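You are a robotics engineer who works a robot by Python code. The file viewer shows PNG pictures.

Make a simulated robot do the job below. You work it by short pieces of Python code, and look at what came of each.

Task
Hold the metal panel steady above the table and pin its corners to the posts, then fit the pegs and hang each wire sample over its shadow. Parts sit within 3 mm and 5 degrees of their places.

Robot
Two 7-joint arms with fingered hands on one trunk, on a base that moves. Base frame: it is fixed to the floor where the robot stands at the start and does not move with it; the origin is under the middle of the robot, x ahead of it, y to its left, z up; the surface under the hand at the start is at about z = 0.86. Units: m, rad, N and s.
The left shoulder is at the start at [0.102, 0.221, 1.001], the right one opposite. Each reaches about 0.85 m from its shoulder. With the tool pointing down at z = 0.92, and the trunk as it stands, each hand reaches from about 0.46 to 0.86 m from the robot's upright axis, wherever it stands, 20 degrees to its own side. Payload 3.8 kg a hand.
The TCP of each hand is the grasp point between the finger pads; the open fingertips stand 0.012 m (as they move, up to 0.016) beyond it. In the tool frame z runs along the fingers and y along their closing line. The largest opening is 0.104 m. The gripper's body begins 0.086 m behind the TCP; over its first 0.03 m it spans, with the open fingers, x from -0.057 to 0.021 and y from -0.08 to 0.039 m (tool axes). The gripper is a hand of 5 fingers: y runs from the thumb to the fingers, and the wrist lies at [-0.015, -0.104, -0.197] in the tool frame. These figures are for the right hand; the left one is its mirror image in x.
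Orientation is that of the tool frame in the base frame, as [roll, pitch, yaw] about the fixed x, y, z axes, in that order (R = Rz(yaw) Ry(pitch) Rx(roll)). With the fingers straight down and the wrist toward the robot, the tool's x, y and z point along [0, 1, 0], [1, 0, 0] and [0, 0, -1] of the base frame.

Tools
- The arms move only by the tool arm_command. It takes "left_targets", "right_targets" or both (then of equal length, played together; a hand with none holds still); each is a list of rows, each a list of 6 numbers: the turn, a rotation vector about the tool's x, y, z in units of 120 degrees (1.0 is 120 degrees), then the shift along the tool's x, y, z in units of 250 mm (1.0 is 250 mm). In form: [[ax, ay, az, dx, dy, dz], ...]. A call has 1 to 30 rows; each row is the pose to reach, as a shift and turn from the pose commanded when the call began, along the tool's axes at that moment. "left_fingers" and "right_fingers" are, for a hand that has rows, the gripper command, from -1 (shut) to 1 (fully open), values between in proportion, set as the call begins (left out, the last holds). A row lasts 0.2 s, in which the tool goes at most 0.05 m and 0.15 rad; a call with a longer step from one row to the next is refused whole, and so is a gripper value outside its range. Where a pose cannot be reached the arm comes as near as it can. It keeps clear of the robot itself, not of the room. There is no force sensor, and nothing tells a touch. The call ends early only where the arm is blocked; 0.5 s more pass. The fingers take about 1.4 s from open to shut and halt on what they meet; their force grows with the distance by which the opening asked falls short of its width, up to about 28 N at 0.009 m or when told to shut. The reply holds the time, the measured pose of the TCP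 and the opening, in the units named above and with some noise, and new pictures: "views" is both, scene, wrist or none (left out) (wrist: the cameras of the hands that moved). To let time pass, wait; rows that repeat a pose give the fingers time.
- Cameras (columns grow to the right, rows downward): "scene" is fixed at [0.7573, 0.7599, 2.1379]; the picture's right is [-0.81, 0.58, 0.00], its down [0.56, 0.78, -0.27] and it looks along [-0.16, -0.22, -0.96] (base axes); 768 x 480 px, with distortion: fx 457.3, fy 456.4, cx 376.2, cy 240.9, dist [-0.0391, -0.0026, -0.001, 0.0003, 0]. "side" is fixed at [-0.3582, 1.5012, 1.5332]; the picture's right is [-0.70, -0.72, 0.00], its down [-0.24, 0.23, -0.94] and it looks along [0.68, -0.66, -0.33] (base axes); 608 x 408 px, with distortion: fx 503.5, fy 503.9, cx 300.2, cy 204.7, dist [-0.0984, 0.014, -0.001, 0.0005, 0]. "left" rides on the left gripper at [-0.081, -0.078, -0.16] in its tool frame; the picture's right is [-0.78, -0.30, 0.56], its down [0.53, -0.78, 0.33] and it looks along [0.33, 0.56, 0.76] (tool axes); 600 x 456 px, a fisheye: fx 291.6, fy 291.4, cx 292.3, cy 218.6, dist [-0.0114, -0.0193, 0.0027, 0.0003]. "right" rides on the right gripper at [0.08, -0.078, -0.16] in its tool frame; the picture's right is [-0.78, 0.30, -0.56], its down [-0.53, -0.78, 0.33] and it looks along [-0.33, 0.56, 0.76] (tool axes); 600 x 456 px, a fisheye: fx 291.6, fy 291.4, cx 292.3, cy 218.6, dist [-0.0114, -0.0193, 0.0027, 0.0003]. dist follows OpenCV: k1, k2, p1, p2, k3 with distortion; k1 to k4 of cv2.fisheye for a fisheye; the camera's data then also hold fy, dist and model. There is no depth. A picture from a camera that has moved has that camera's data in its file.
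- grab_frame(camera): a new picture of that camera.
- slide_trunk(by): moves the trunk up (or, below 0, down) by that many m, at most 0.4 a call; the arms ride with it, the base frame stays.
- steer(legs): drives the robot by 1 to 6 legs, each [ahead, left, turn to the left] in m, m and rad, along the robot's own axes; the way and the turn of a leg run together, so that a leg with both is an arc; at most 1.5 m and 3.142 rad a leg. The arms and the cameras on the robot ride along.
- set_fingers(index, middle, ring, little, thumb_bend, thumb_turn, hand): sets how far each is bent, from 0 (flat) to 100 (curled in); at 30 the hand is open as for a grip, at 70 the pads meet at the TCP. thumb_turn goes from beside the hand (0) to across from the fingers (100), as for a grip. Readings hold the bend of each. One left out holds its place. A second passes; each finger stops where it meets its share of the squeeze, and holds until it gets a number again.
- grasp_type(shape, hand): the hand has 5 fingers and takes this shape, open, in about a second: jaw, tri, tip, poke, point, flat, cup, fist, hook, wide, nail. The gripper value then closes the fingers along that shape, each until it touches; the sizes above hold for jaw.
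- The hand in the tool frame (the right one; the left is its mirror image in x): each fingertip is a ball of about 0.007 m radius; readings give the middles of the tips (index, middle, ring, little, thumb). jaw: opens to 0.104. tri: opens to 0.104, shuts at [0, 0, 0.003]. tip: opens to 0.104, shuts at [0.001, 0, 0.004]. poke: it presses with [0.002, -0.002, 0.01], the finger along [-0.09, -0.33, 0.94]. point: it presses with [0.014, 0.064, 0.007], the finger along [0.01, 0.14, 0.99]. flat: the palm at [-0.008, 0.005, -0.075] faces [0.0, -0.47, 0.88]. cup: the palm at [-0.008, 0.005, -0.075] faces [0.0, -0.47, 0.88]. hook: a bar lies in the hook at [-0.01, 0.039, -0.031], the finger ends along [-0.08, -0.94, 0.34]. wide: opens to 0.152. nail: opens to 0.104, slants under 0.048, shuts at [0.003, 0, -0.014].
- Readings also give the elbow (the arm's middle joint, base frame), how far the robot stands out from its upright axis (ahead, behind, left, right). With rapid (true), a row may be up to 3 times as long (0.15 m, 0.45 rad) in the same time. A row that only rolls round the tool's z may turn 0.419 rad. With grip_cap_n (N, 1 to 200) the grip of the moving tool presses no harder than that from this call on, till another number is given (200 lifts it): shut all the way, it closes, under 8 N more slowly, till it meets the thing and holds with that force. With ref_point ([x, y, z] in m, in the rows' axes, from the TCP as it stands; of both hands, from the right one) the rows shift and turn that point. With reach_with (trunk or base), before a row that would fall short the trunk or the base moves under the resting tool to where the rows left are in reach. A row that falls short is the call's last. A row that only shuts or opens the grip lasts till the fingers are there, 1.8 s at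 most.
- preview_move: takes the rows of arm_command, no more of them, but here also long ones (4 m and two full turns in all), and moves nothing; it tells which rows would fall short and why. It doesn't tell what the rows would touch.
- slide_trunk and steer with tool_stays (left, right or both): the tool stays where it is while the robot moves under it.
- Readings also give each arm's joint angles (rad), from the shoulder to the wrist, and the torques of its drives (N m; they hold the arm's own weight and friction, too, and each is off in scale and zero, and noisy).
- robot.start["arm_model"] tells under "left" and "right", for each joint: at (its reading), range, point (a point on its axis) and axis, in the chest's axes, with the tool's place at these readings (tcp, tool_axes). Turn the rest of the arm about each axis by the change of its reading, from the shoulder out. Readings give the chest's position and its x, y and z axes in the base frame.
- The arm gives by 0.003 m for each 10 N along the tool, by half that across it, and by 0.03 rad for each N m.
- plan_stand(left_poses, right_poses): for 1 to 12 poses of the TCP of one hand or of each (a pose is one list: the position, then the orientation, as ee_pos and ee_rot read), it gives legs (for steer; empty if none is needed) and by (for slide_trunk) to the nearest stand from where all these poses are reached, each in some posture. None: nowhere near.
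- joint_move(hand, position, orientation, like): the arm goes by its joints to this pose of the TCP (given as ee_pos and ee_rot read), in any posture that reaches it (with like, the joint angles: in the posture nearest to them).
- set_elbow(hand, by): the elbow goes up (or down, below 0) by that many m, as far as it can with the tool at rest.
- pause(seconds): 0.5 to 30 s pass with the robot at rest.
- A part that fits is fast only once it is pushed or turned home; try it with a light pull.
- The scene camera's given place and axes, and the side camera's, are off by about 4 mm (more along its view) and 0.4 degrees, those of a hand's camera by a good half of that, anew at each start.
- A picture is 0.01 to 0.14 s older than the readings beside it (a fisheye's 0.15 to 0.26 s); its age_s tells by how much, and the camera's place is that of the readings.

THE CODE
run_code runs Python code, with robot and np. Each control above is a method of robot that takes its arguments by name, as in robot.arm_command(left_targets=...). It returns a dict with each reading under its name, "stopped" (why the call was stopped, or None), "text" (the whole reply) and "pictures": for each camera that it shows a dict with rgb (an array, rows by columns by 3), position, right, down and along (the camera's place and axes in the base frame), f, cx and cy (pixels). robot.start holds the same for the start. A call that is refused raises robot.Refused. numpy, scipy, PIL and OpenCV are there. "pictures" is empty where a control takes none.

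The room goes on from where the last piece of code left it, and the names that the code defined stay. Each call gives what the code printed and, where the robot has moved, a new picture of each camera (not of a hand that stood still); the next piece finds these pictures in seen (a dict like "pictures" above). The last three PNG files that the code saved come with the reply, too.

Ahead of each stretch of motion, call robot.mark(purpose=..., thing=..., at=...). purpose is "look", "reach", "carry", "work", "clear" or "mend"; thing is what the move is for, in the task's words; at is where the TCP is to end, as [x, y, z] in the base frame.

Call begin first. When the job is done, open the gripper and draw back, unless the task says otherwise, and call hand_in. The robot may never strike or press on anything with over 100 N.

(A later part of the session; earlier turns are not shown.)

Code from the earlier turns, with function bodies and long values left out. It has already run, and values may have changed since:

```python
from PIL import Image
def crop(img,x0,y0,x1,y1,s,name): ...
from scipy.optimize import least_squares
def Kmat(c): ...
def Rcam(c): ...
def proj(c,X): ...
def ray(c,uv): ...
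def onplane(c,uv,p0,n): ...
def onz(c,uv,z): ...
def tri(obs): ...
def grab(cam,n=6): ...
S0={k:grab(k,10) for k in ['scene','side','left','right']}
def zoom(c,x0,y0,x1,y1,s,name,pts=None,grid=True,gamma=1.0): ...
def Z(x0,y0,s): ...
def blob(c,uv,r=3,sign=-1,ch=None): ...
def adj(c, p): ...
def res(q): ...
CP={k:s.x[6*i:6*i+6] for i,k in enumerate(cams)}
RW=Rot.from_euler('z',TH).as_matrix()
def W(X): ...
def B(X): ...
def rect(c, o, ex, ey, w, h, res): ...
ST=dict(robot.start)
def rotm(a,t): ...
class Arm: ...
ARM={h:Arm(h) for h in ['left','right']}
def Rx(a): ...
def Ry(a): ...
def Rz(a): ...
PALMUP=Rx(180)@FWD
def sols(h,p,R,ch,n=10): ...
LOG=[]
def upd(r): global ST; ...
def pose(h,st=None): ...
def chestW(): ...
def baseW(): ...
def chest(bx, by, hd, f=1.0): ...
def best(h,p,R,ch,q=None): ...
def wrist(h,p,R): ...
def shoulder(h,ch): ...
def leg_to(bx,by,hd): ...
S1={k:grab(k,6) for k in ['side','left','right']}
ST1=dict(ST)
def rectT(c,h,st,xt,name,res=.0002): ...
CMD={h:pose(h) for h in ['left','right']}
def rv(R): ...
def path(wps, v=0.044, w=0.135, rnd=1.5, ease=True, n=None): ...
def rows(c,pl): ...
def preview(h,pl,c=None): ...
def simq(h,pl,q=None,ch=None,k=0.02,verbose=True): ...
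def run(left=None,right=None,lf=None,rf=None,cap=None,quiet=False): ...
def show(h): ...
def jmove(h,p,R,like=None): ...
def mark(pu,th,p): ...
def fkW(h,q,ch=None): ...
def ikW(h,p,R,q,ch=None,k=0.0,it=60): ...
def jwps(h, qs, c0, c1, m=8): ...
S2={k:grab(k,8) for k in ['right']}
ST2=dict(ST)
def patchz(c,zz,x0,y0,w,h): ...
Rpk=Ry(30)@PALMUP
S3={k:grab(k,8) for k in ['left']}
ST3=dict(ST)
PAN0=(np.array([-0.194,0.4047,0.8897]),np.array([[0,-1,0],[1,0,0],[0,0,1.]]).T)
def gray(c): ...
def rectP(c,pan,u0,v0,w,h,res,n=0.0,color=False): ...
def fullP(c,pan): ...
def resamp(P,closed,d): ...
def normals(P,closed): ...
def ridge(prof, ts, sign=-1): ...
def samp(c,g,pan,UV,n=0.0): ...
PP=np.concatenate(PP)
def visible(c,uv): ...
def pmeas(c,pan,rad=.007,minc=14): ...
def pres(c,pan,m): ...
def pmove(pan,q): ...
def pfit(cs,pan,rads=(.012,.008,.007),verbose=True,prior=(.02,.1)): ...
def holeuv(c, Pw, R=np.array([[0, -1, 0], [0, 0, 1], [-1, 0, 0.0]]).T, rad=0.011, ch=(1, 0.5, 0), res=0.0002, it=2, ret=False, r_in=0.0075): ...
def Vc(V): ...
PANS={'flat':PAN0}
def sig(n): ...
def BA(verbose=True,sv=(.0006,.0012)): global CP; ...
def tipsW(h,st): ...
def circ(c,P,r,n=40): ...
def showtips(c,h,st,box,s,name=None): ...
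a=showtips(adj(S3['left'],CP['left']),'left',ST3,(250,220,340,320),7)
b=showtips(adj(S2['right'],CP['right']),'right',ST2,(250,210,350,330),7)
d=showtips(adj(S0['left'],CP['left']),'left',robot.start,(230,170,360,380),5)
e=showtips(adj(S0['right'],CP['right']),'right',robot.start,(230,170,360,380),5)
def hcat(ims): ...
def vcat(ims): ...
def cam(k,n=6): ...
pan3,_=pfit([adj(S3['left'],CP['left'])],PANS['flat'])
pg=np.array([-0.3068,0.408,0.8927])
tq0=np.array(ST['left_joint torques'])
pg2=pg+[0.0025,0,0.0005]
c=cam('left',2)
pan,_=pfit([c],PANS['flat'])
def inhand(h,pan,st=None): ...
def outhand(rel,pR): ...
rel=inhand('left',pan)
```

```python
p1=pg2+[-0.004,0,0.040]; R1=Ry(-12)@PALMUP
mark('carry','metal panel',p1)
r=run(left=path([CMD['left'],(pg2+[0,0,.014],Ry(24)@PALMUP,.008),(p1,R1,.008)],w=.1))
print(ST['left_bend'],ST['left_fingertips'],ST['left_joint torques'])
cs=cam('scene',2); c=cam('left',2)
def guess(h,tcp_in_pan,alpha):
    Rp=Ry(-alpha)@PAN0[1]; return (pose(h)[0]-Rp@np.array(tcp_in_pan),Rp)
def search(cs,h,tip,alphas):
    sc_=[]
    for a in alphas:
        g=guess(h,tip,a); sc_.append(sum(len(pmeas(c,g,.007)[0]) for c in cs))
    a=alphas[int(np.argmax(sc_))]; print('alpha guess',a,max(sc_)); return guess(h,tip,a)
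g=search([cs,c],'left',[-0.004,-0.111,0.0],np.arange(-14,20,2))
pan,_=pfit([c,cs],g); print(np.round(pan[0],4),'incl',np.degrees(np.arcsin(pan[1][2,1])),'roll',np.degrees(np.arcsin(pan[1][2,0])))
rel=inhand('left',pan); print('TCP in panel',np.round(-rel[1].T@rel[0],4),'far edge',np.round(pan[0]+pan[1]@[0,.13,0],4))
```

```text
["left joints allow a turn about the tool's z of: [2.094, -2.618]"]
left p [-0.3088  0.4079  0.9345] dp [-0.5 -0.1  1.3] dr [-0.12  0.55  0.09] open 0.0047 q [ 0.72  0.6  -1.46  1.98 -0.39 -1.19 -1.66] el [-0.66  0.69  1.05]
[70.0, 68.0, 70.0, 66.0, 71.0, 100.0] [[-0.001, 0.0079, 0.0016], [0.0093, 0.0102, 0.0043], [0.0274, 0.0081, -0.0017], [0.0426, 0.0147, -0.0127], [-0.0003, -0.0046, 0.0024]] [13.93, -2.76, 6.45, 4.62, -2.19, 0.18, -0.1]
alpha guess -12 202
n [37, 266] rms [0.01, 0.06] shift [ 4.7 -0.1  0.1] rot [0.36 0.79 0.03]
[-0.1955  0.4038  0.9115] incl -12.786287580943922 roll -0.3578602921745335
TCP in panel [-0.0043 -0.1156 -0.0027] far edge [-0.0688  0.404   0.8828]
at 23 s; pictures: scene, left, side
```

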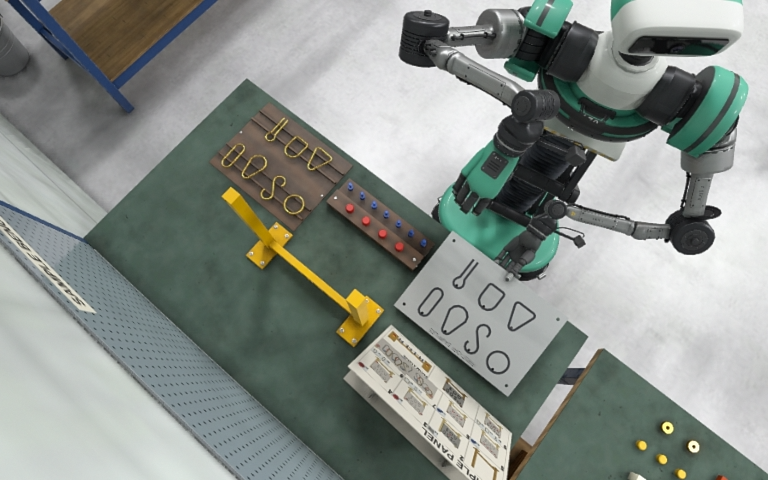

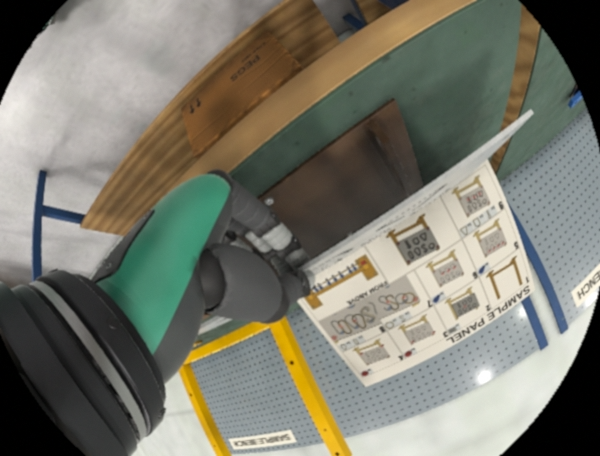

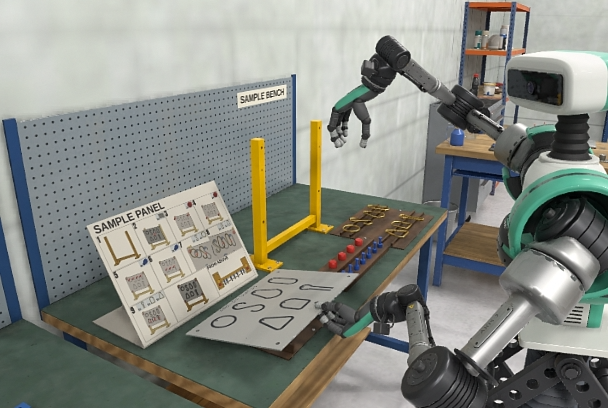

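```python
c=cam('left',8); cs=cam('scene',4); cd=cam('side',4)
pan,_=pfit([cs,cd],pan); print(np.round(pan[0],4))
zoom(c,230,70,560,320,4,'a.png',gamma=.6)
E=[pan[0]+pan[1]@[u,-.13,n] for u in (-.19,-.15,-.1,-.05) for n in (0,-.002,-.004)]
zoom(c,400,95,545,215,9,'b.png',proj(c,B(E)))
Image.fromarray(rect(cd,[-0.15,0.62,0.866],[0,-1,0],[-1,0,0],.42,.21,.0004)).save('c.png')
for L in LOG:
    for h in ('left',):
        q=np.array(L[h+'_joint angles']); ch=(W(L['chest position']),RW.T@np.array(L['chest axes']).T)
        p,R,ps,ax=ARM[h].fk(q); ax=ax@ch[1].T; R=ch[1]@R
        d=R@np.array([0,0.70,0.71]); print(np.round(q[3:],2),'unit moment',np.round([-ax[j]@np.cross(d,[0,0,-1]) for j in (4,5,6)],2),L[h+'_joint torques'][3:])
```

```text
n [266, 167] rms [0.05, 0.09] shift [ 0.2 -0.1  1.2] rot [-0.31 -1.6  -0.02]
[-0.1954  0.4037  0.9128]
[ 1.78  1.56 -1.78  0.19] unit moment [-0.13  0.69 -0.  ] [-1.09, -0.2, 0.71, -0.06]
[ 1.78  1.57 -1.78  0.18] unit moment [-0.12  0.69 -0.  ] [-1.51, -0.1, 0.77, -0.07]
[ 1.78  1.57 -1.78  0.18] unit moment [-0.13  0.69 -0.  ] [-1.33, -0.11, 0.72, -0.05]
[ 1.78  1.57 -1.78  0.18] unit moment [-0.13  0.69 -0.  ] [-1.33, -0.16, 0.8, -0.03]
[ 1.78  1.57 -1.78  0.18] unit moment [-0.13  0.69 -0.  ] [-1.39, -0.07, 0.76, -0.07]
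[ 2.07  0.52 -1.53 -1.98] unit moment [-0.24  0.1  -0.  ] [2.65, -0.28, 0.17, -0.02]
[ 1.83  0.59 -1.46 -2.09] unit moment [-0.23  0.13 -0.  ] [2.53, -0.37, 0.18, -0.08]
[ 1.82  0.59 -1.45 -2.09] unit moment [-0.23  0.13 -0.  ] [3.28, -0.5, 0.1, 0.0]
[ 1.98 -0.39 -1.19 -1.66] unit moment [-0.77  0.08  0.  ] [4.62, -2.19, 0.18, -0.1]
at 23 s; pictures: a.png, b.png, c.png
```

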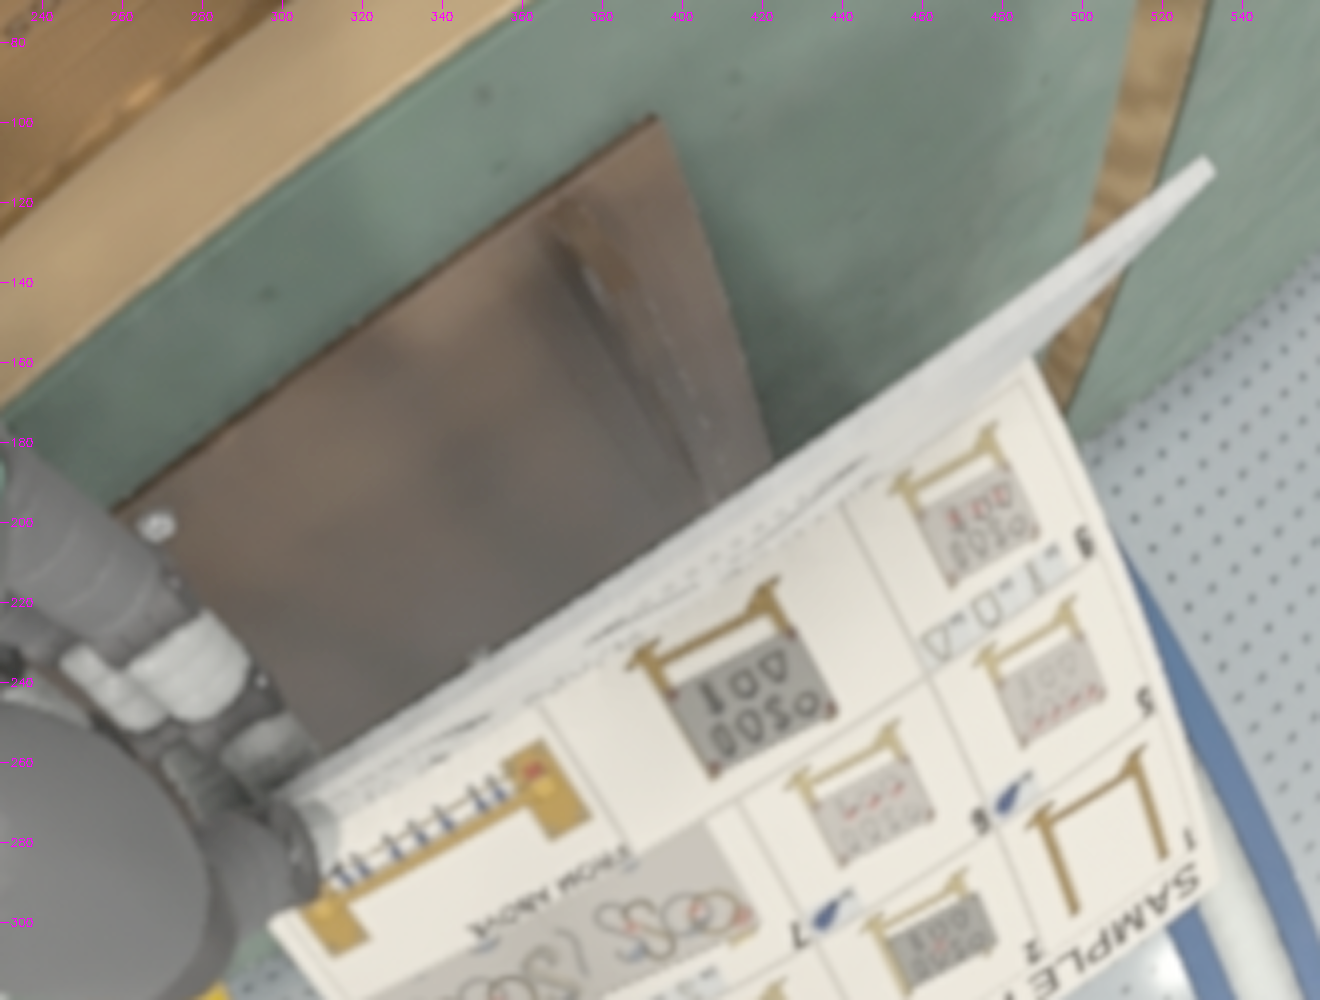

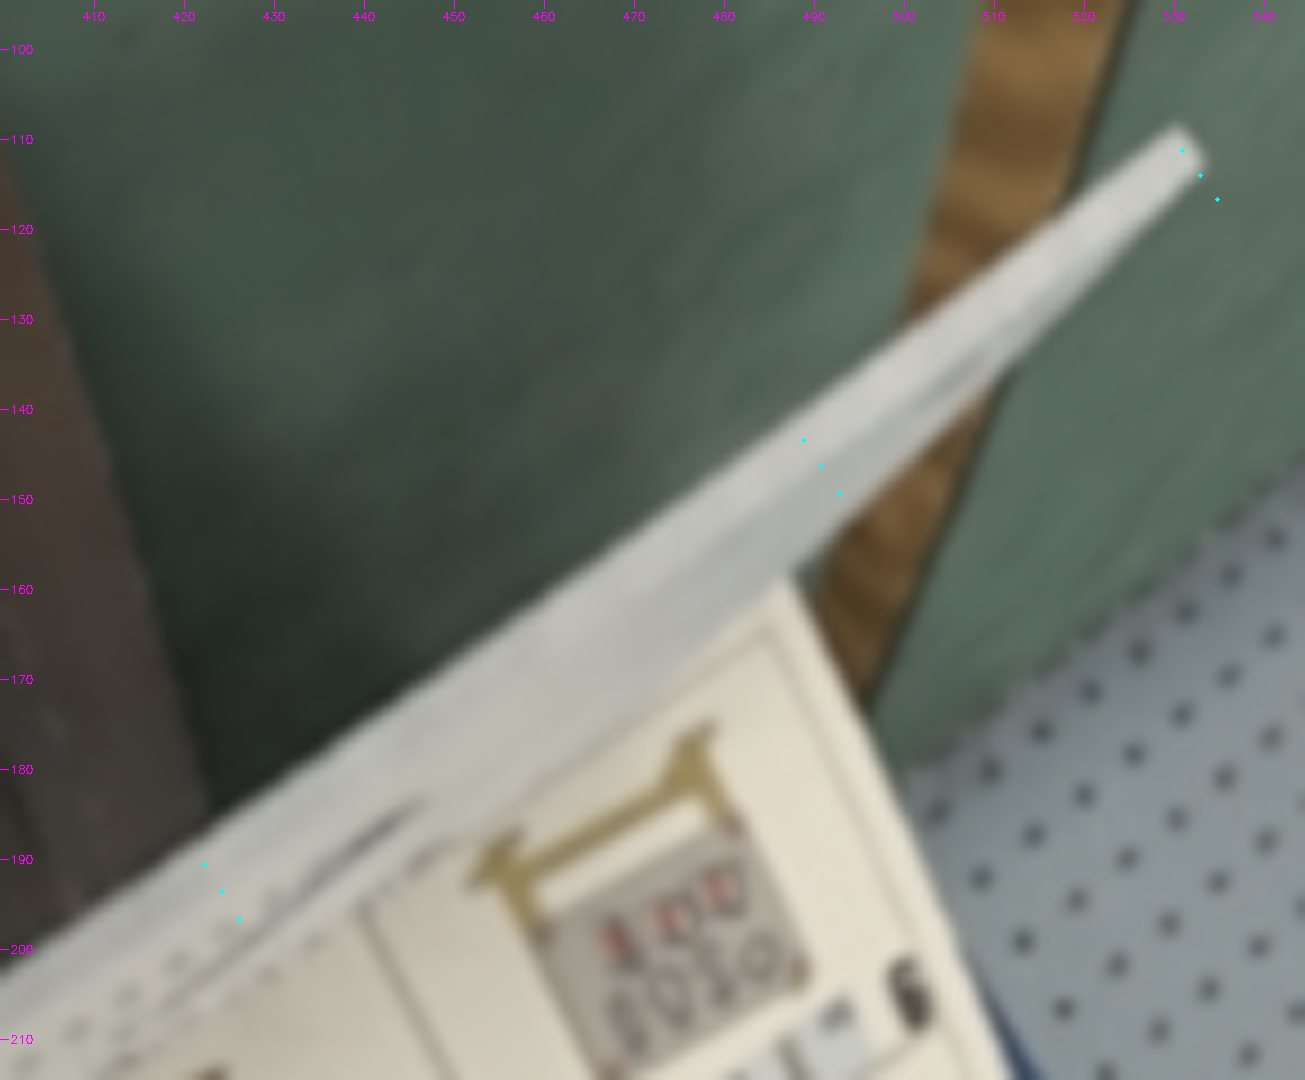

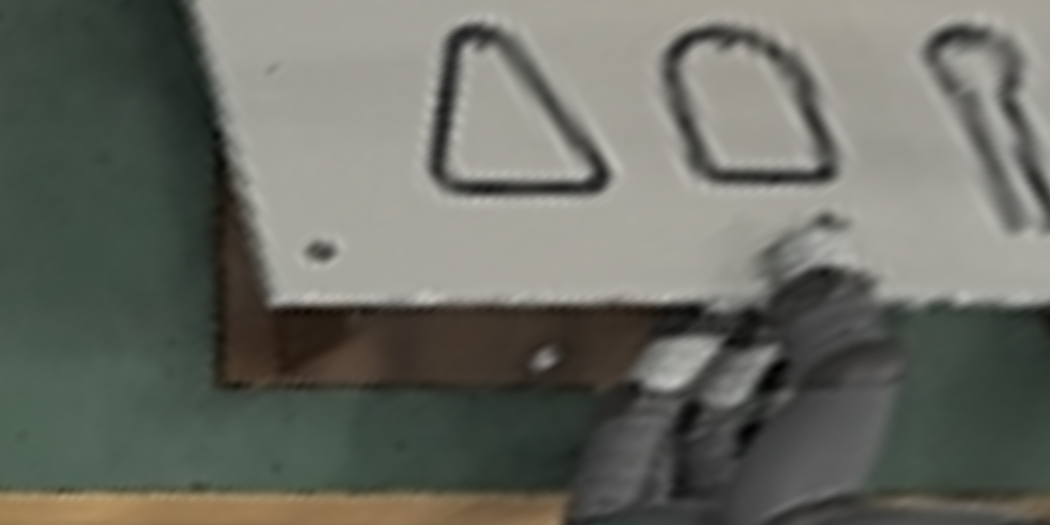

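```python
R5=Ry(5)@PALMUP
p2=np.array([-0.390,0.408,0.889])
mark('carry','metal panel',p2)
r=run(left=path([CMD['left'],([-0.35,0.408,0.916],Ry(-3)@PALMUP,.014),(p2,R5,.012)],w=.1))
print(ST['left_bend'],ST['left_fingertips'],ST['left_joint torques'])
cs=cam('scene',2); c=cam('left',2)
g=search([cs,c],'left',[-0.004,-0.115,-0.002],np.arange(-4,5,2))
pan,_=pfit([c,cs],g)
def pinfo(pan,h=None):
    print('centre',np.round(pan[0],4),'incl %.2f roll %.2f yaw %.2f'%(np.degrees(np.arctan2(pan[1][2,1],pan[1][0,1])),np.degrees(np.arcsin(pan[1][2,0])),np.degrees(np.arcsin(pan[1][0,0]))),'bottom',np.round(pan[0]+pan[1]@[0,-.13,0],4),'top',np.round(pan[0]+pan[1]@[0,.13,0],4))
    if h: rel=inhand(h,pan); print('TCP in panel',np.round(-rel[1].T@rel[0],4))
pinfo(pan,'left')
```

```text
["left joints allow a turn about the tool's z of: [1.745, -2.967]"]
left p [-0.3893  0.4074  0.8922] dp [ 0.7 -0.6  3.2] dr [ 0.06 -0.06 -0.03] open 0.0026 q [ 0.65  0.67 -1.48  2.16 -0.17 -1.34 -1.75] el [-0.69  0.7   1.04]
[70.0, 68.0, 69.0, 68.0, 72.0, 100.0] [[-0.0055, 0.0091, 0.0038], [0.0122, 0.0095, 0.0041], [0.0272, 0.0091, -0.0008], [0.0441, 0.0114, -0.0132], [-0.0002, -0.0035, 0.0018]] [8.75, -1.28, 3.6, 4.01, -0.63, 0.2, 0.02]
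alpha guess -2 372
n [219, 266] rms [0.13, 0.1] shift [-1.2 -0.8  0.3] rot [ 0.04 -1.98 -0.45]
centre [-0.2755  0.4026  0.8905] incl -0.02 roll -0.05 yaw -0.45 bottom [-0.4055  0.4036  0.8905] top [-0.1455  0.4016  0.8904]
TCP in panel [-0.0039 -0.1138  0.0017]
at 25 s; pictures: scene, left, side
```

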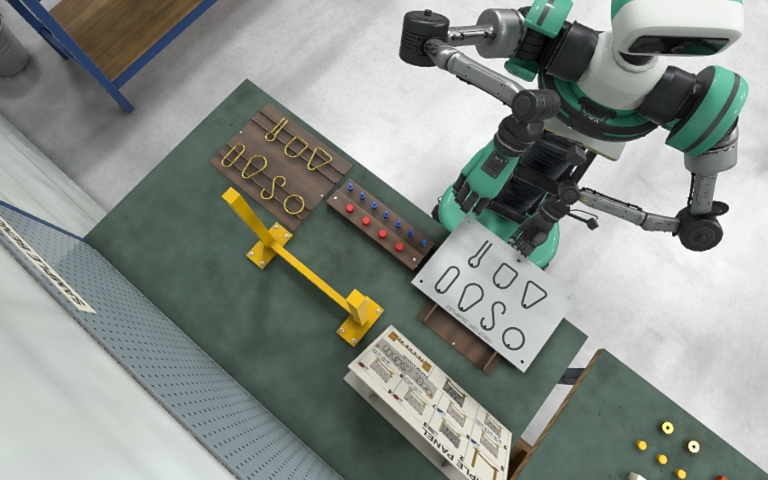

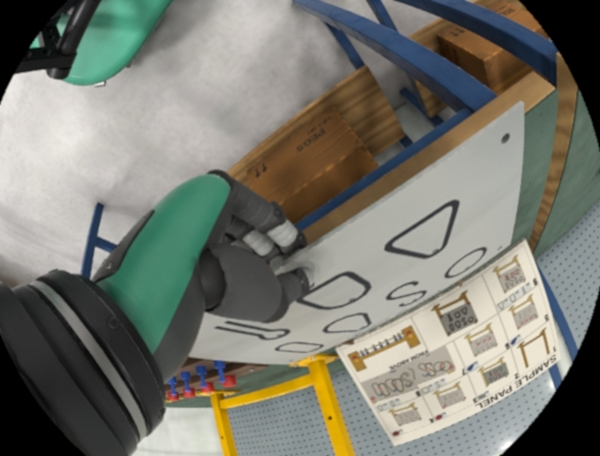

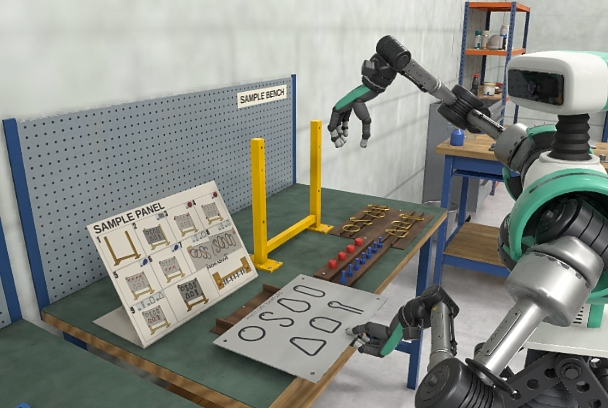

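```python
pan_flat2=pan
p3=np.array([-0.375,0.406,0.8915])
mark('reach','metal panel',[-0.341,0.406,0.893])
r=run(left=[CMD['left']]*2+path([CMD['left'],(p3,R5,.008)]),lf=-0.76)
print(ST['left_fingertips'],ST['left_joint torques'])
c=cam('left',2); pan,_=pfit([c],pan_flat2); pinfo(pan,'left')
```

```text
["left joints allow a turn about the tool's z of: [1.745, -3.142]"]
left p [-0.3768  0.4055  0.8912] dp [-1.8 -0.5 -0.3] dr [-0.17  0.05 -0.03] open 0.0174 q [ 0.67  0.65 -1.46  2.12 -0.14 -1.32 -1.76] el [-0.68  0.7   1.04]
[[-0.0057, 0.0158, 0.0043], [0.0114, 0.0158, 0.0039], [0.026, 0.0174, 0.0004], [0.0423, 0.0187, -0.0125], [-0.0003, -0.0167, 0.0028]] [9.58, -0.26, 4.28, 3.51, -0.86, 0.22, -0.01]
n [197] rms [0.11] shift [-1.8 -0.9 -1.4] rot [-0.08 -0.08 -0.09]
centre [-0.2773  0.4017  0.8891] incl 0.06 roll 0.03 yaw -0.54 bottom [-0.4073  0.4029  0.889 ] top [-0.1473  0.4004  0.8893]
TCP in panel [-0.0029 -0.0996  0.0022]
at 28 s; pictures: scene, left, side
```

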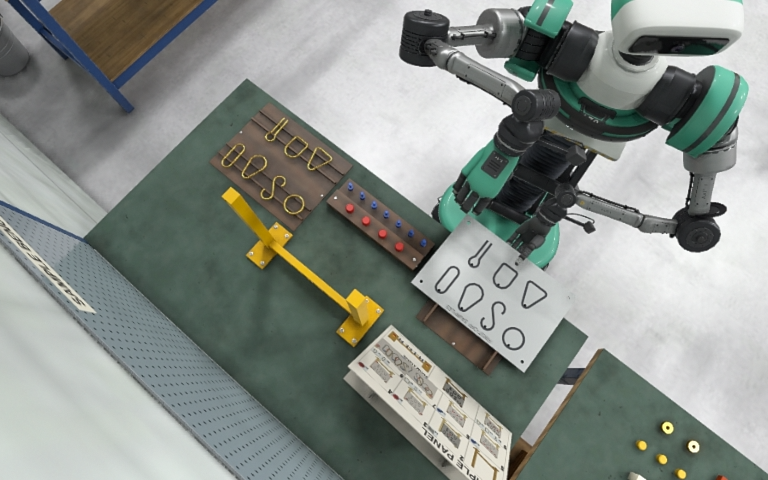

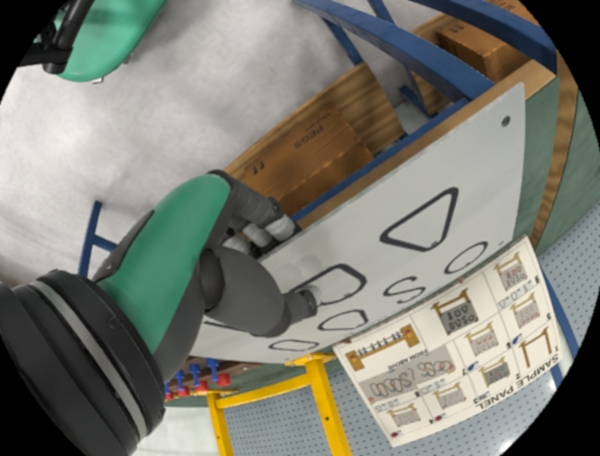

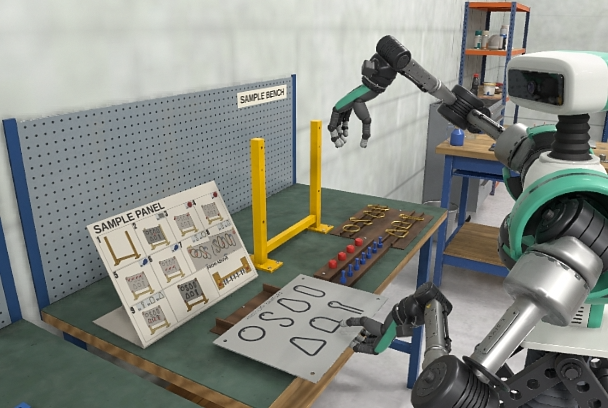

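```python
fr=[robot.grab_frame(camera='left')['pictures']['left'] for i in range(8)]
print(np.round(W([f['position'] for f in fr]),4))
print(np.round([f['along'] for f in fr],4))
for h in ('left','right'):
    for st,c in ((robot.start,robot.start['pictures'][h]),(ST1,S1[h])):
        p,R=pose(h,st); print(h,np.round(R.T@(W(c['position'])-p),4),np.round((Rcam(c)@RW@R),4).tolist())
p,R=pose('left'); print(np.round(R.T@(W(fr[0]['position'])-p),4))
```

```text
[[-0.5287  0.4863  0.9827]
 [-0.5287  0.4863  0.9827]
 [-0.5287  0.4863  0.9827]
 [-0.5287  0.4863  0.9827]
 [-0.5287  0.4863  0.9827]
 [-0.5287  0.4863  0.9827]
 [-0.5287  0.4863  0.9827]
 [-0.5287  0.4863  0.9827]]
[[ 0.7754 -0.1294 -0.618 ]
 [ 0.7754 -0.1294 -0.618 ]
 [ 0.7754 -0.1294 -0.618 ]
 [ 0.7754 -0.1294 -0.618 ]
 [ 0.7754 -0.1294 -0.618 ]
 [ 0.7754 -0.1294 -0.618 ]
 [ 0.7754 -0.1294 -0.618 ]
 [ 0.7754 -0.1294 -0.618 ]]
left [-0.0805 -0.0766 -0.1601] [[-0.7747, -0.2947, 0.5594], [0.5349, -0.7773, 0.3311], [0.3373, 0.5558, 0.7599]]
left [-0.08   -0.0772 -0.1605] [[-0.7759, -0.2969, 0.5566], [0.5354, -0.7766, 0.3321], [0.3336, 0.5557, 0.7615]]
right [ 0.0818 -0.0764 -0.1606] [[-0.7754, 0.2968, -0.5573], [-0.5361, -0.7758, 0.3328], [-0.3336, 0.5568, 0.7607]]
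right [ 0.0799 -0.0763 -0.1609] [[-0.7776, 0.2966, -0.5544], [-0.5337, -0.7774, 0.3327], [-0.3323, 0.5546, 0.7628]]
[-0.0804 -0.078  -0.1594]
at 28 s; pictures: none, as the robot has not moved
```

```python
def mount(h):
    s=1 if h=='right' else -1
    M=np.array([[-0.7755,s*0.2962,-s*0.5572],[-s*0.535,-0.7768,0.332],[-s*0.3338,0.5558,0.7612]]); u,_,vt=np.linalg.svd(M)
    return np.array([s*0.0805,-0.0777,-0.160]),u@vt
def tcpcam(h,c):
    # TCP pose that belongs to this picture's own (uncorrected) camera pose
    c=c.get('raw',c); t,M=mount(h); R=RW.T@Rcam(c).T@M
    return W(c['position'])-R@t,R
p4=np.array([-0.3415,0.405,0.8925])
r=run(left=path([CMD['left'],(p4,R5,.012)]))
c=cam('left',2); pan,_=pfit([c],pan_flat2); pinfo(pan,'left'); print(ST['left_fingertips'])
```

```text
["left joints allow a turn about the tool's z of: [1.92, -3.491]"]
left p [-0.3425  0.4055  0.8923] dp [-1.   0.5 -0.2] dr [-0.17 -0.   -0.2 ] open 0.0172 q [ 0.71  0.61 -1.43  2.03 -0.07 -1.28 -1.8 ] el [-0.66  0.69  1.05]
n [200] rms [0.12] shift [ 1.4 -1.3 -1.8] rot [-0.22  0.07 -0.19]
centre [-0.2741  0.4013  0.8887] incl -0.09 roll 0.18 yaw -0.64 bottom [-0.4041  0.4028  0.8889] top [-0.1441  0.3999  0.8885]
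TCP in panel [-0.0033 -0.0685  0.0035]
[[-0.0057, 0.0158, 0.0043], [0.0114, 0.0158, 0.0039], [0.026, 0.0174, 0.0004], [0.0423, 0.0187, -0.0125], [-0.0003, -0.0167, 0.0028]]
at 30 s; pictures: scene, left, side
```

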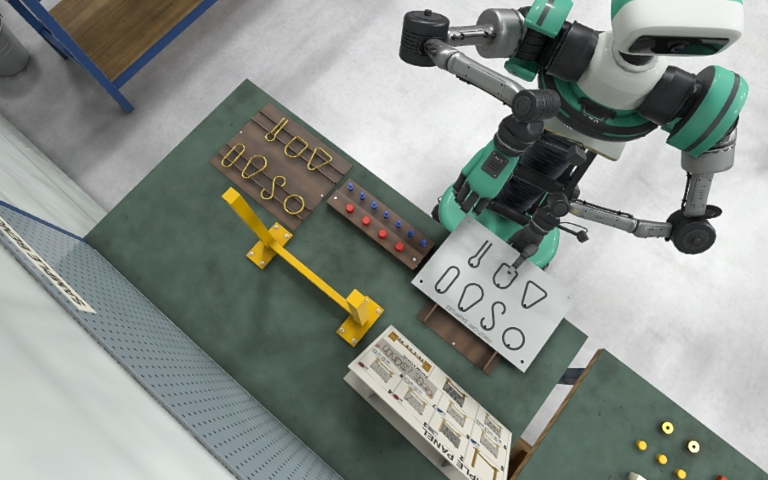

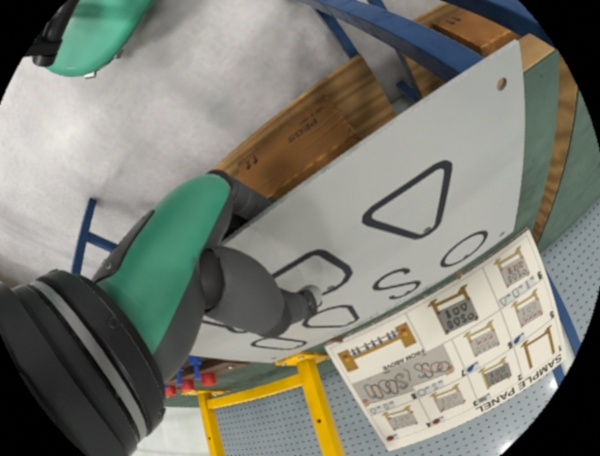

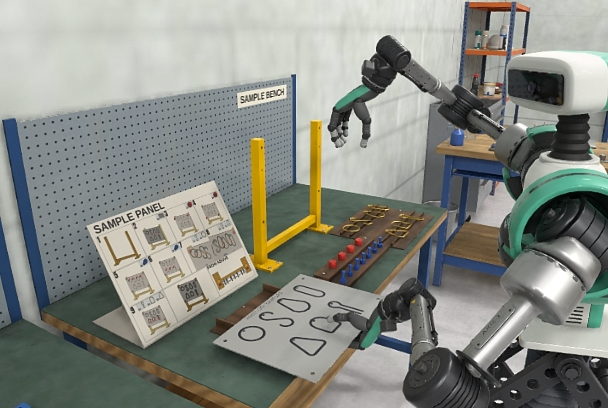

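```python
r=run(left=[CMD['left']]*2,lf=-1,quiet=True)
print(ST['left_bend'],ST['left_fingertips'],ST['left_opening'])
p5=p4+[-0.006,0,0.04]; Rl=Ry(-28)@PALMUP
mark('carry','metal panel',p5)
r=run(left=path([CMD['left'],(p4+[-.002,0,.012],Ry(-3)@PALMUP,.006),(p5,Rl,.008)],w=.08))
print(ST['left_bend'],ST['left_fingertips'],ST['left_joint torques'])
cs=cam('scene',2); cd=cam('side',2); c=cam('left',2)
g=search([cs,cd],'left',[-0.003,-0.068,0.0],np.arange(-14,30,2))
pan,_=pfit([cs,cd],g); pinfo(pan,'left')
```

```text
["left joints allow a turn about the tool's z of: [1.745, -3.491]"]
[68.0, 68.0, 68.0, 69.0, 73.0, 100.0] [[-0.0087, 0.009, 0.0043], [0.0117, 0.0097, 0.0036], [0.0269, 0.0097, 0.0002], [0.0432, 0.0116, -0.0127], [-0.0002, -0.002, 0.0005]] 0.002
["left joints allow a turn about the tool's z of: [2.443, -3.491]"]
left p [-0.348   0.4046  0.9333] dp [-0.5 -0.4  0.8] dr [-0.06  0.28 -0.08] open 0.0023 q [ 0.6   0.6  -1.55  1.91 -0.9  -1.21 -1.41] el [-0.69  0.68  1.03]
[67.0, 68.0, 70.0, 71.0, 73.0, 100.0] [[-0.0076, 0.0098, 0.0043], [0.0097, 0.0095, 0.0038], [0.028, 0.0085, -0.0011], [0.0416, 0.008, -0.0126], [-0.0002, -0.0031, 0.0012]] [13.12, -2.48, 6.71, 5.91, -3.03, -0.67, -0.09]
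alpha guess 10 428
n [260, 254] rms [0.05, 0.05] shift [-0.4 -0.3  0.4] rot [-1.27 -0.71 -0.86]
centre [-0.2815  0.4013  0.9455] incl 10.72 roll 1.26 yaw -0.87 bottom [-0.4092  0.4027  0.9213] top [-0.1537  0.3999  0.9697]
TCP in panel [-0.0026 -0.0677  0.0005]
at 34 s; pictures: scene, left, side
```

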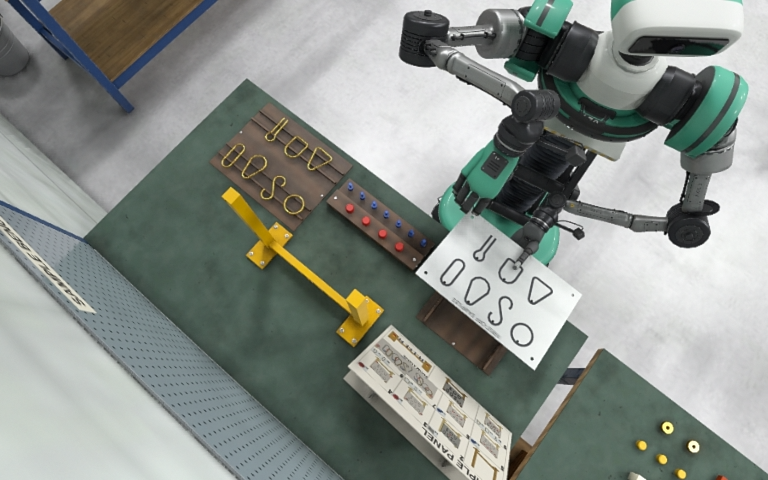

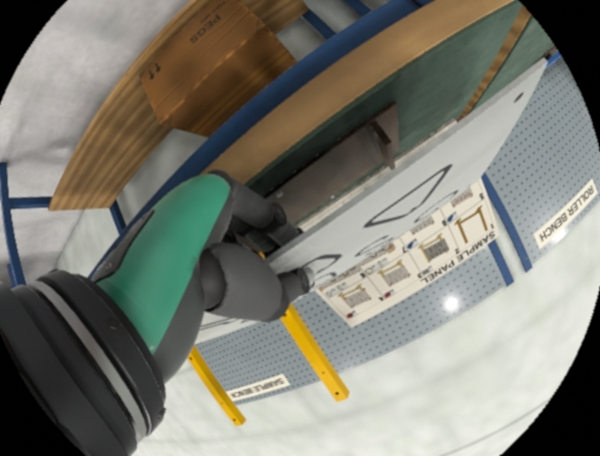

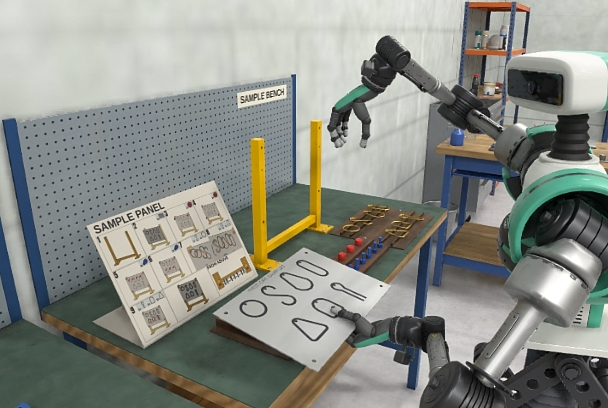

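```python
p6=np.array([-0.36,0.31,1.025]); R6=Ry(-88)@PALMUP
pl=path([CMD['left'],([-0.355,0.37,0.995],Ry(-55)@PALMUP,.025),(p6,R6,.025)],w=.09,rnd=2.5)
o=simq('left',pl); preview('left',pl)
rel=inhand('left',pan)
for p,R in pl[::2]:
    pn=outhand(rel,(p,R)); print(np.round(pn[0]+pn[1]@[0,.13,0],3),np.round(pn[0]+pn[1]@[.19,-.13,0],3))
```

```text
[ 0.59  0.59 -1.54  1.9  -0.93 -1.21 -1.4 ] err 0.000 0.00 elbow [-0.69  0.68  1.02] m 0.61
[ 0.56  0.55 -1.53  1.85 -1.09 -1.23 -1.34] err 0.000 0.00 elbow [-0.69  0.67  1.02] m 0.67
[ 0.55  0.49 -1.53  1.77 -1.29 -1.26 -1.26] err 0.000 0.00 elbow [-0.69  0.65  1.01] m 0.74
[ 0.55  0.42 -1.52  1.66 -1.47 -1.31 -1.18] err 0.000 0.00 elbow [-0.68  0.63  1.  ] m 0.70
[ 0.55  0.32 -1.52  1.49 -1.63 -1.38 -1.08] err 0.000 0.00 elbow [-0.67  0.61  1.  ] m 0.63
[ 0.57  0.2  -1.52  1.3  -1.78 -1.47 -0.99] err 0.000 0.00 elbow [-0.66  0.58  0.99] m 0.54
[ 0.6   0.07 -1.52  1.09 -1.9  -1.57 -0.89] err 0.000 0.00 elbow [-0.64  0.54  1.  ] m 0.43
[ 0.61  0.02 -1.51  0.99 -1.94 -1.62 -0.86] err 0.000 0.00 elbow [-0.64  0.52  1.  ] m 0.39
every row is in reach
left fingertips at the last pose, as now bent (base frame): [[0.325, 0.674, 1.029], [0.33, 0.658, 1.029], [0.334, 0.64, 1.024], [0.336, 0.626, 1.012], [0.315, 0.664, 1.026]]
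[-0.154  0.399  0.975] [-0.411  0.212  0.925]
[-0.163  0.39   1.015] [-0.412  0.203  0.934]
[-0.179  0.377  1.068] [-0.411  0.19   0.946]
[-0.2    0.364  1.116] [-0.408  0.176  0.957]
[-0.225  0.347  1.152] [-0.402  0.159  0.959]
[-0.253  0.329  1.181] [-0.395  0.142  0.961]
[-0.283  0.312  1.204] [-0.388  0.125  0.964]
[-0.295  0.306  1.212] [-0.385  0.118  0.966]
at 34 s; pictures: scene, side
```

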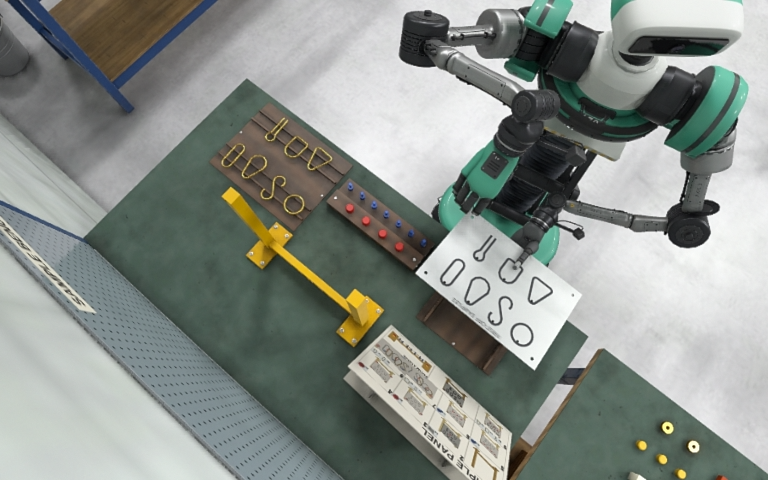

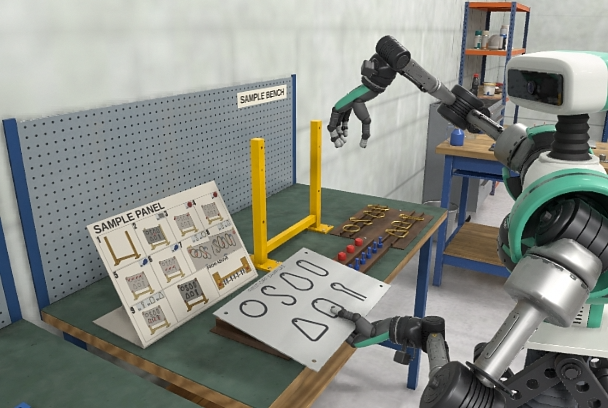

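```python
mark('carry','metal panel',p6)
r=run(left=pl)
print(ST['left_bend'],ST['left_fingertips'],ST['left_joint torques'])
cs=cam('scene',2); cd=cam('side',3); c=cam('left',2); cr=cam('right',3)
g=search([cd,cr,c],'left',[-0.003,-0.068,0.0],np.arange(64,96,1.5))
pan,_=pfit([cd,cr,c],g); pinfo(pan,'left')
```

```text
["left joints allow a turn about the tool's z of: [0.524, -1.745]"]
left p [-0.3597  0.31    1.025 ] dp [0.3 0.  0. ] dr [0.06 0.12 0.03] open 0.0029 q [ 0.7   0.02 -1.66  1.   -1.8  -1.68 -0.88] el [-0.62  0.53  1.01]
[69.0, 70.0, 70.0, 71.0, 73.0, 100.0] [[-0.0047, 0.0093, 0.0044], [0.0096, 0.0081, 0.0033], [0.0276, 0.0075, 0.0001], [0.0416, 0.008, -0.0126], [-0.0008, -0.0025, 0.002]] [15.88, -7.58, 4.53, 3.66, -1.3, -1.23, -0.02]
alpha guess 83.5 91
n [67, 61, 18] rms [0.38, 0.64, 0.92] shift [ 3.6 -3.8 -1.5] rot [ 2.86  2.03 -2.17]
centre [-0.3484  0.3032  1.0911] incl 81.52 roll -2.82 yaw -2.22 bottom [-0.3675  0.3103  0.9627] top [-0.3292  0.2962  1.2195]
TCP in panel [-0.0031 -0.0673  0.0016]
at 38 s; pictures: scene, left, side
```

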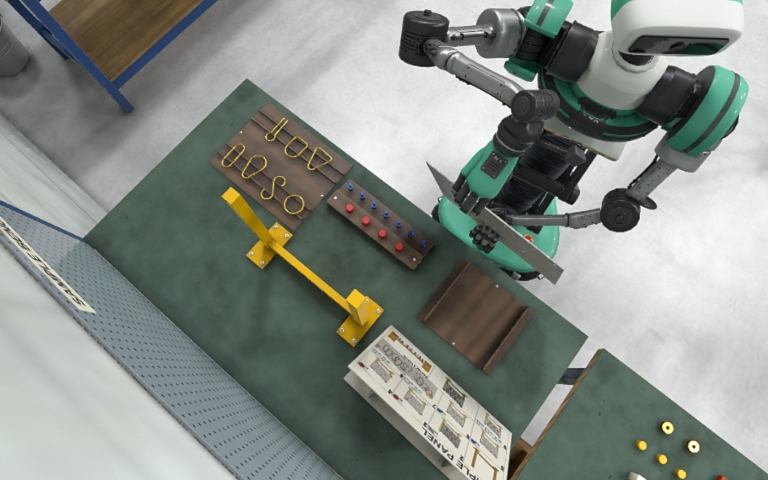

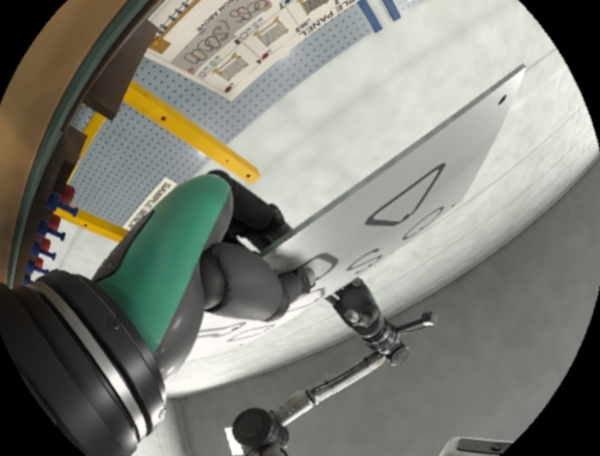

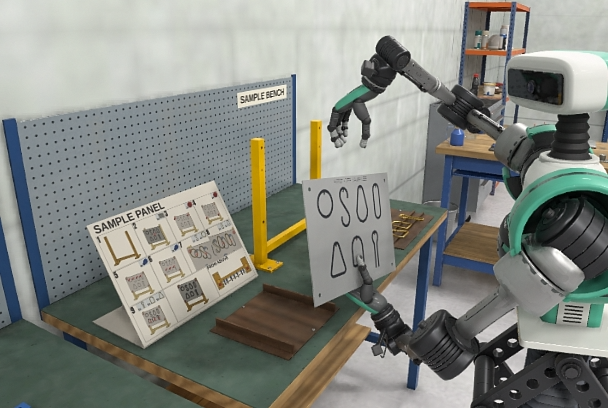

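```python
COR={'TL':(-.19,.13),'TR':(.19,.13),'BL':(-.19,-.13),'BR':(.19,-.13),'hTL':(-.17,.11),'hTR':(.17,.11),'hBL':(-.17,-.11),'hBR':(.17,-.11)}
def cornerfit(obs,pan):
    f=lambda q:np.concatenate([proj(c,B(pmove(pan,q)[0]+pmove(pan,q)[1]@[*COR[n],0]))[0]-np.array(uv) for c,n,uv in obs]+[q*1.0])
    s=least_squares(f,np.zeros(6)); print(np.round(s.fun[:-6],1)); return pmove(pan,s.x)
g=cornerfit([(cd,'TL',(302.5,180)),(cd,'TR',(386,172)),(cd,'BL',(314,307)),(cd,'BR',(391,269)),(cs,'TL',(563,271)),(cs,'TR',(427,162)),(c,'BL',(525,69))],pan)
pinfo(g,'left')
pan,_=pfit([cd,cr,c],g,rads=(.009,.007,.007)); pinfo(pan,'left')
def povl(c,pan):
    return proj(c,B(pan[0]+np.c_[np.r_[PP,list(COR.values())],np.zeros(len(PP)+8)]@pan[1].T))
a=zoom(cr,0,100,600,456,2,None,povl(cr,pan)); b=zoom(cd,280,150,420,320,4,None,povl(cd,pan))
Image.fromarray(hcat([a,b])).save('a.png')
zoom(c,0,160,110,300,8,'b.png',gamma=.7)
```

```text
[-1.1  1.  -0.8  0.3 -1.3  0.8  1.8  1.   2.1 -1.1 -1.1  0.2 -0.8  0.7]
centre [-0.3406  0.2959  1.0861] incl 77.33 roll -10.12 yaw -6.02 bottom [-0.3686  0.3212  0.9617] top [-0.3127  0.2706  1.2105]
TCP in panel [-0.0011 -0.0653  0.0053]
n [45, 230, 71] rms [0.5, 0.23, 1.09] shift [-2.   1.8  1.4] rot [-2.22  2.14 -0.33]
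centre [-0.3426  0.2977  1.0875] incl 75.35 roll -7.67 yaw -6.68 bottom [-0.3751  0.3184  0.9633] top [-0.3101  0.277   1.2117]
TCP in panel [-0.0018 -0.0659  0.0009]
at 38 s; pictures: a.png, b.png
```

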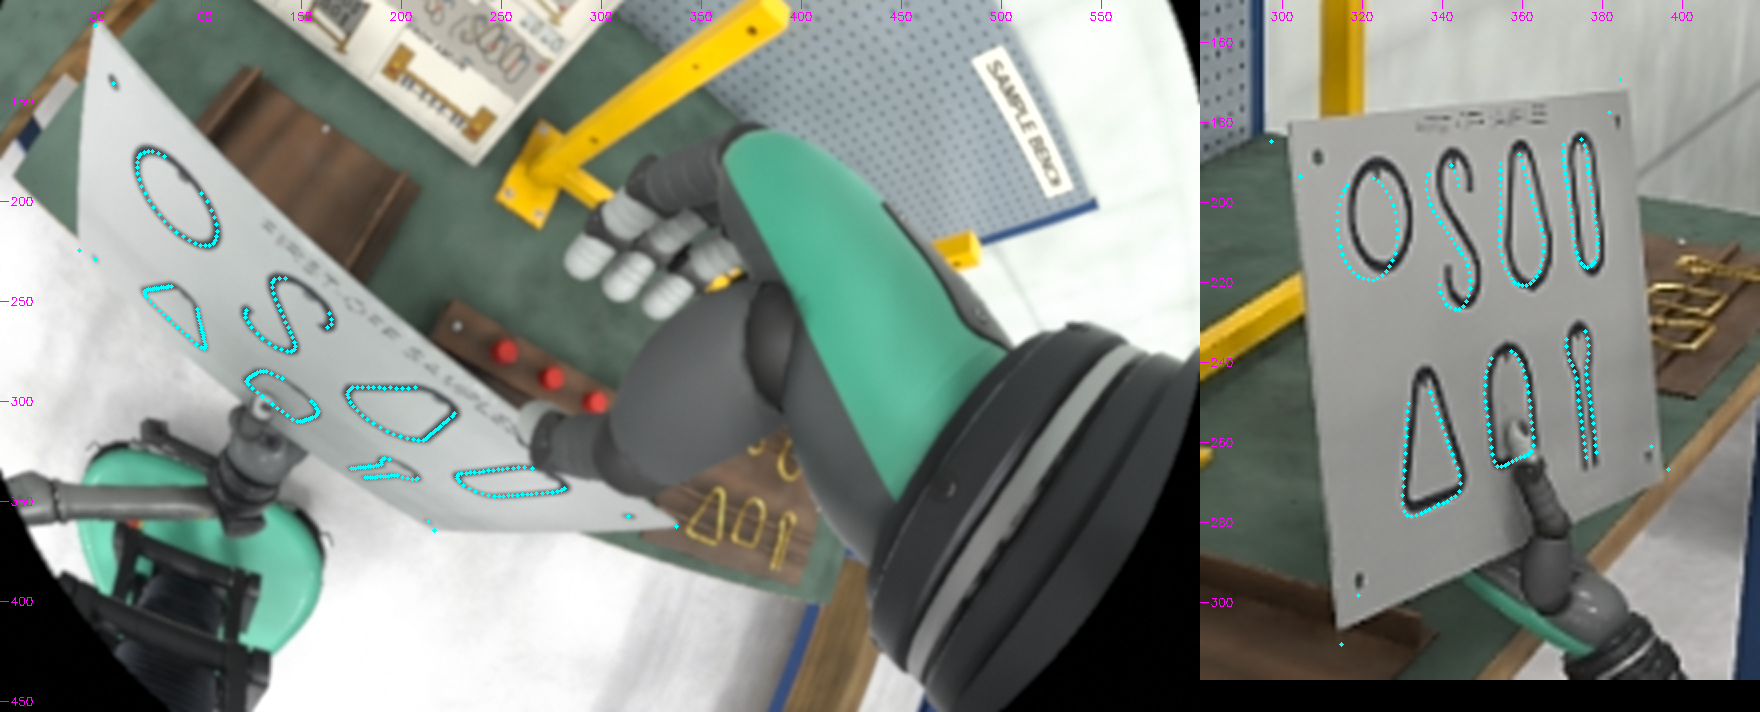

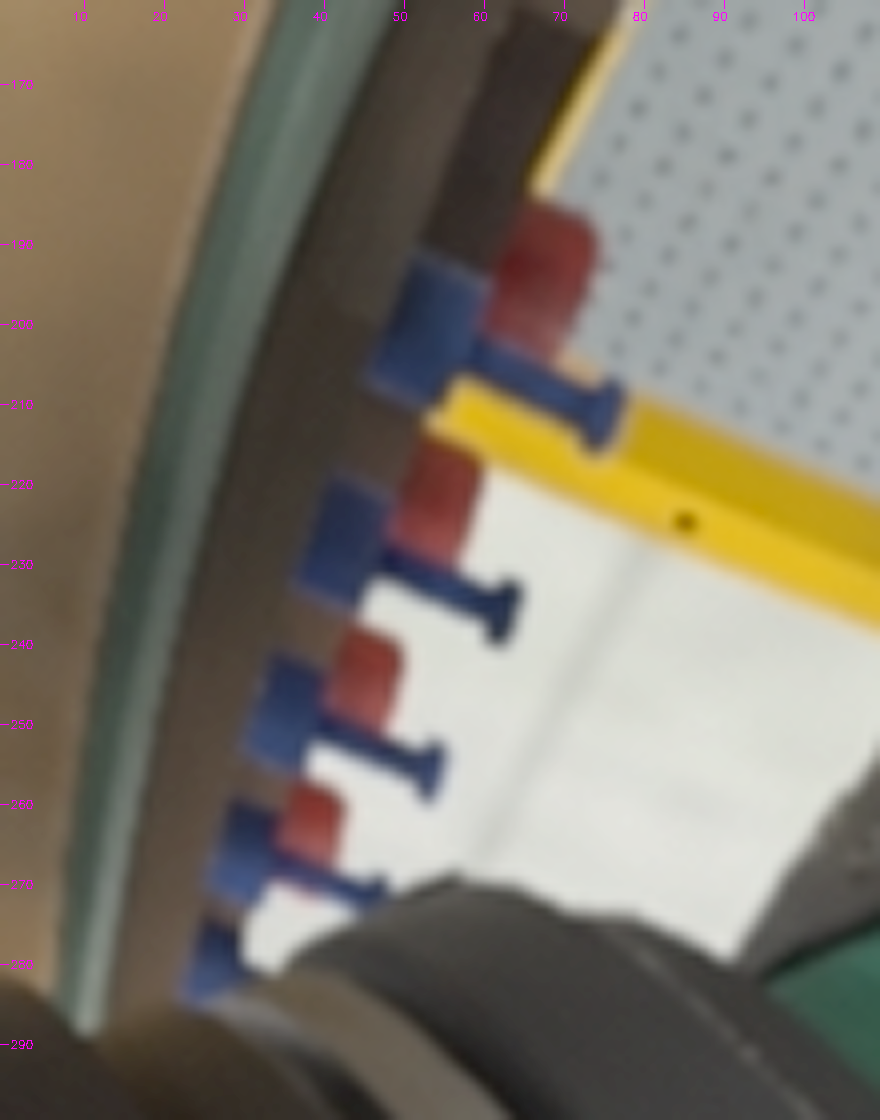

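```python
cPEG=c
cd2=cam('side',3); cr2=cam('right',3); c2=cam('left',3); cs2=cam('scene',2)
print([float(np.abs(a['rgbf']-b['rgbf']).max()) for a,b in ((cd,cd2),(cr,cr2),(c,c2))])
pa,_=pfit([cr2],g,rads=(.012,.009,.007,.007),prior=(.1,1)); pinfo(pa,'left')
pb,_=pfit([cd2],g,rads=(.012,.009,.007,.007),prior=(.1,1)); pinfo(pb,'left')
pan,_=pfit([cr2,cd2],pa,rads=(.012,.009,.007,.007),prior=(.1,1)); pinfo(pan,'left')
a=zoom(cr2,0,100,600,456,2,None,povl(cr2,pan)); b=zoom(cd2,280,150,420,320,4,None,povl(cd2,pan))
Image.fromarray(hcat([a,b])).save('a.png')
```

```text
[3.0, 17.0, 9.666666666666657]
n [219] rms [0.15] shift [-2.1  2.1  2.1] rot [-2.1   2.2  -0.31]
centre [-0.3427  0.298   1.0881] incl 75.27 roll -7.78 yaw -6.67 bottom [-0.3753  0.319   0.964 ] top [-0.3101  0.2771  1.2122]
TCP in panel [-0.0013 -0.0664  0.0005]
n [214] rms [0.07] shift [-4.1 -1.3  2.5] rot [ 0.14  0.9  -0.15]
centre [-0.3447  0.2946  1.0885] incl 76.46 roll -10.15 yaw -6.33 bottom [-0.3745  0.3203  0.9646] top [-0.3148  0.2689  1.2124]
TCP in panel [-0.0022 -0.067  -0.0001]
n [219, 52] rms [0.17, 0.61] shift [-0.  -0.   0.6] rot [ 0.05 -0.01  0.05]
centre [-0.3427  0.298   1.0888] incl 75.27 roll -7.83 yaw -6.62 bottom [-0.3753  0.319   0.9647] top [-0.3101  0.277   1.2128]
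TCP in panel [-0.0011 -0.067   0.0003]
at 38 s; pictures: a.png
```

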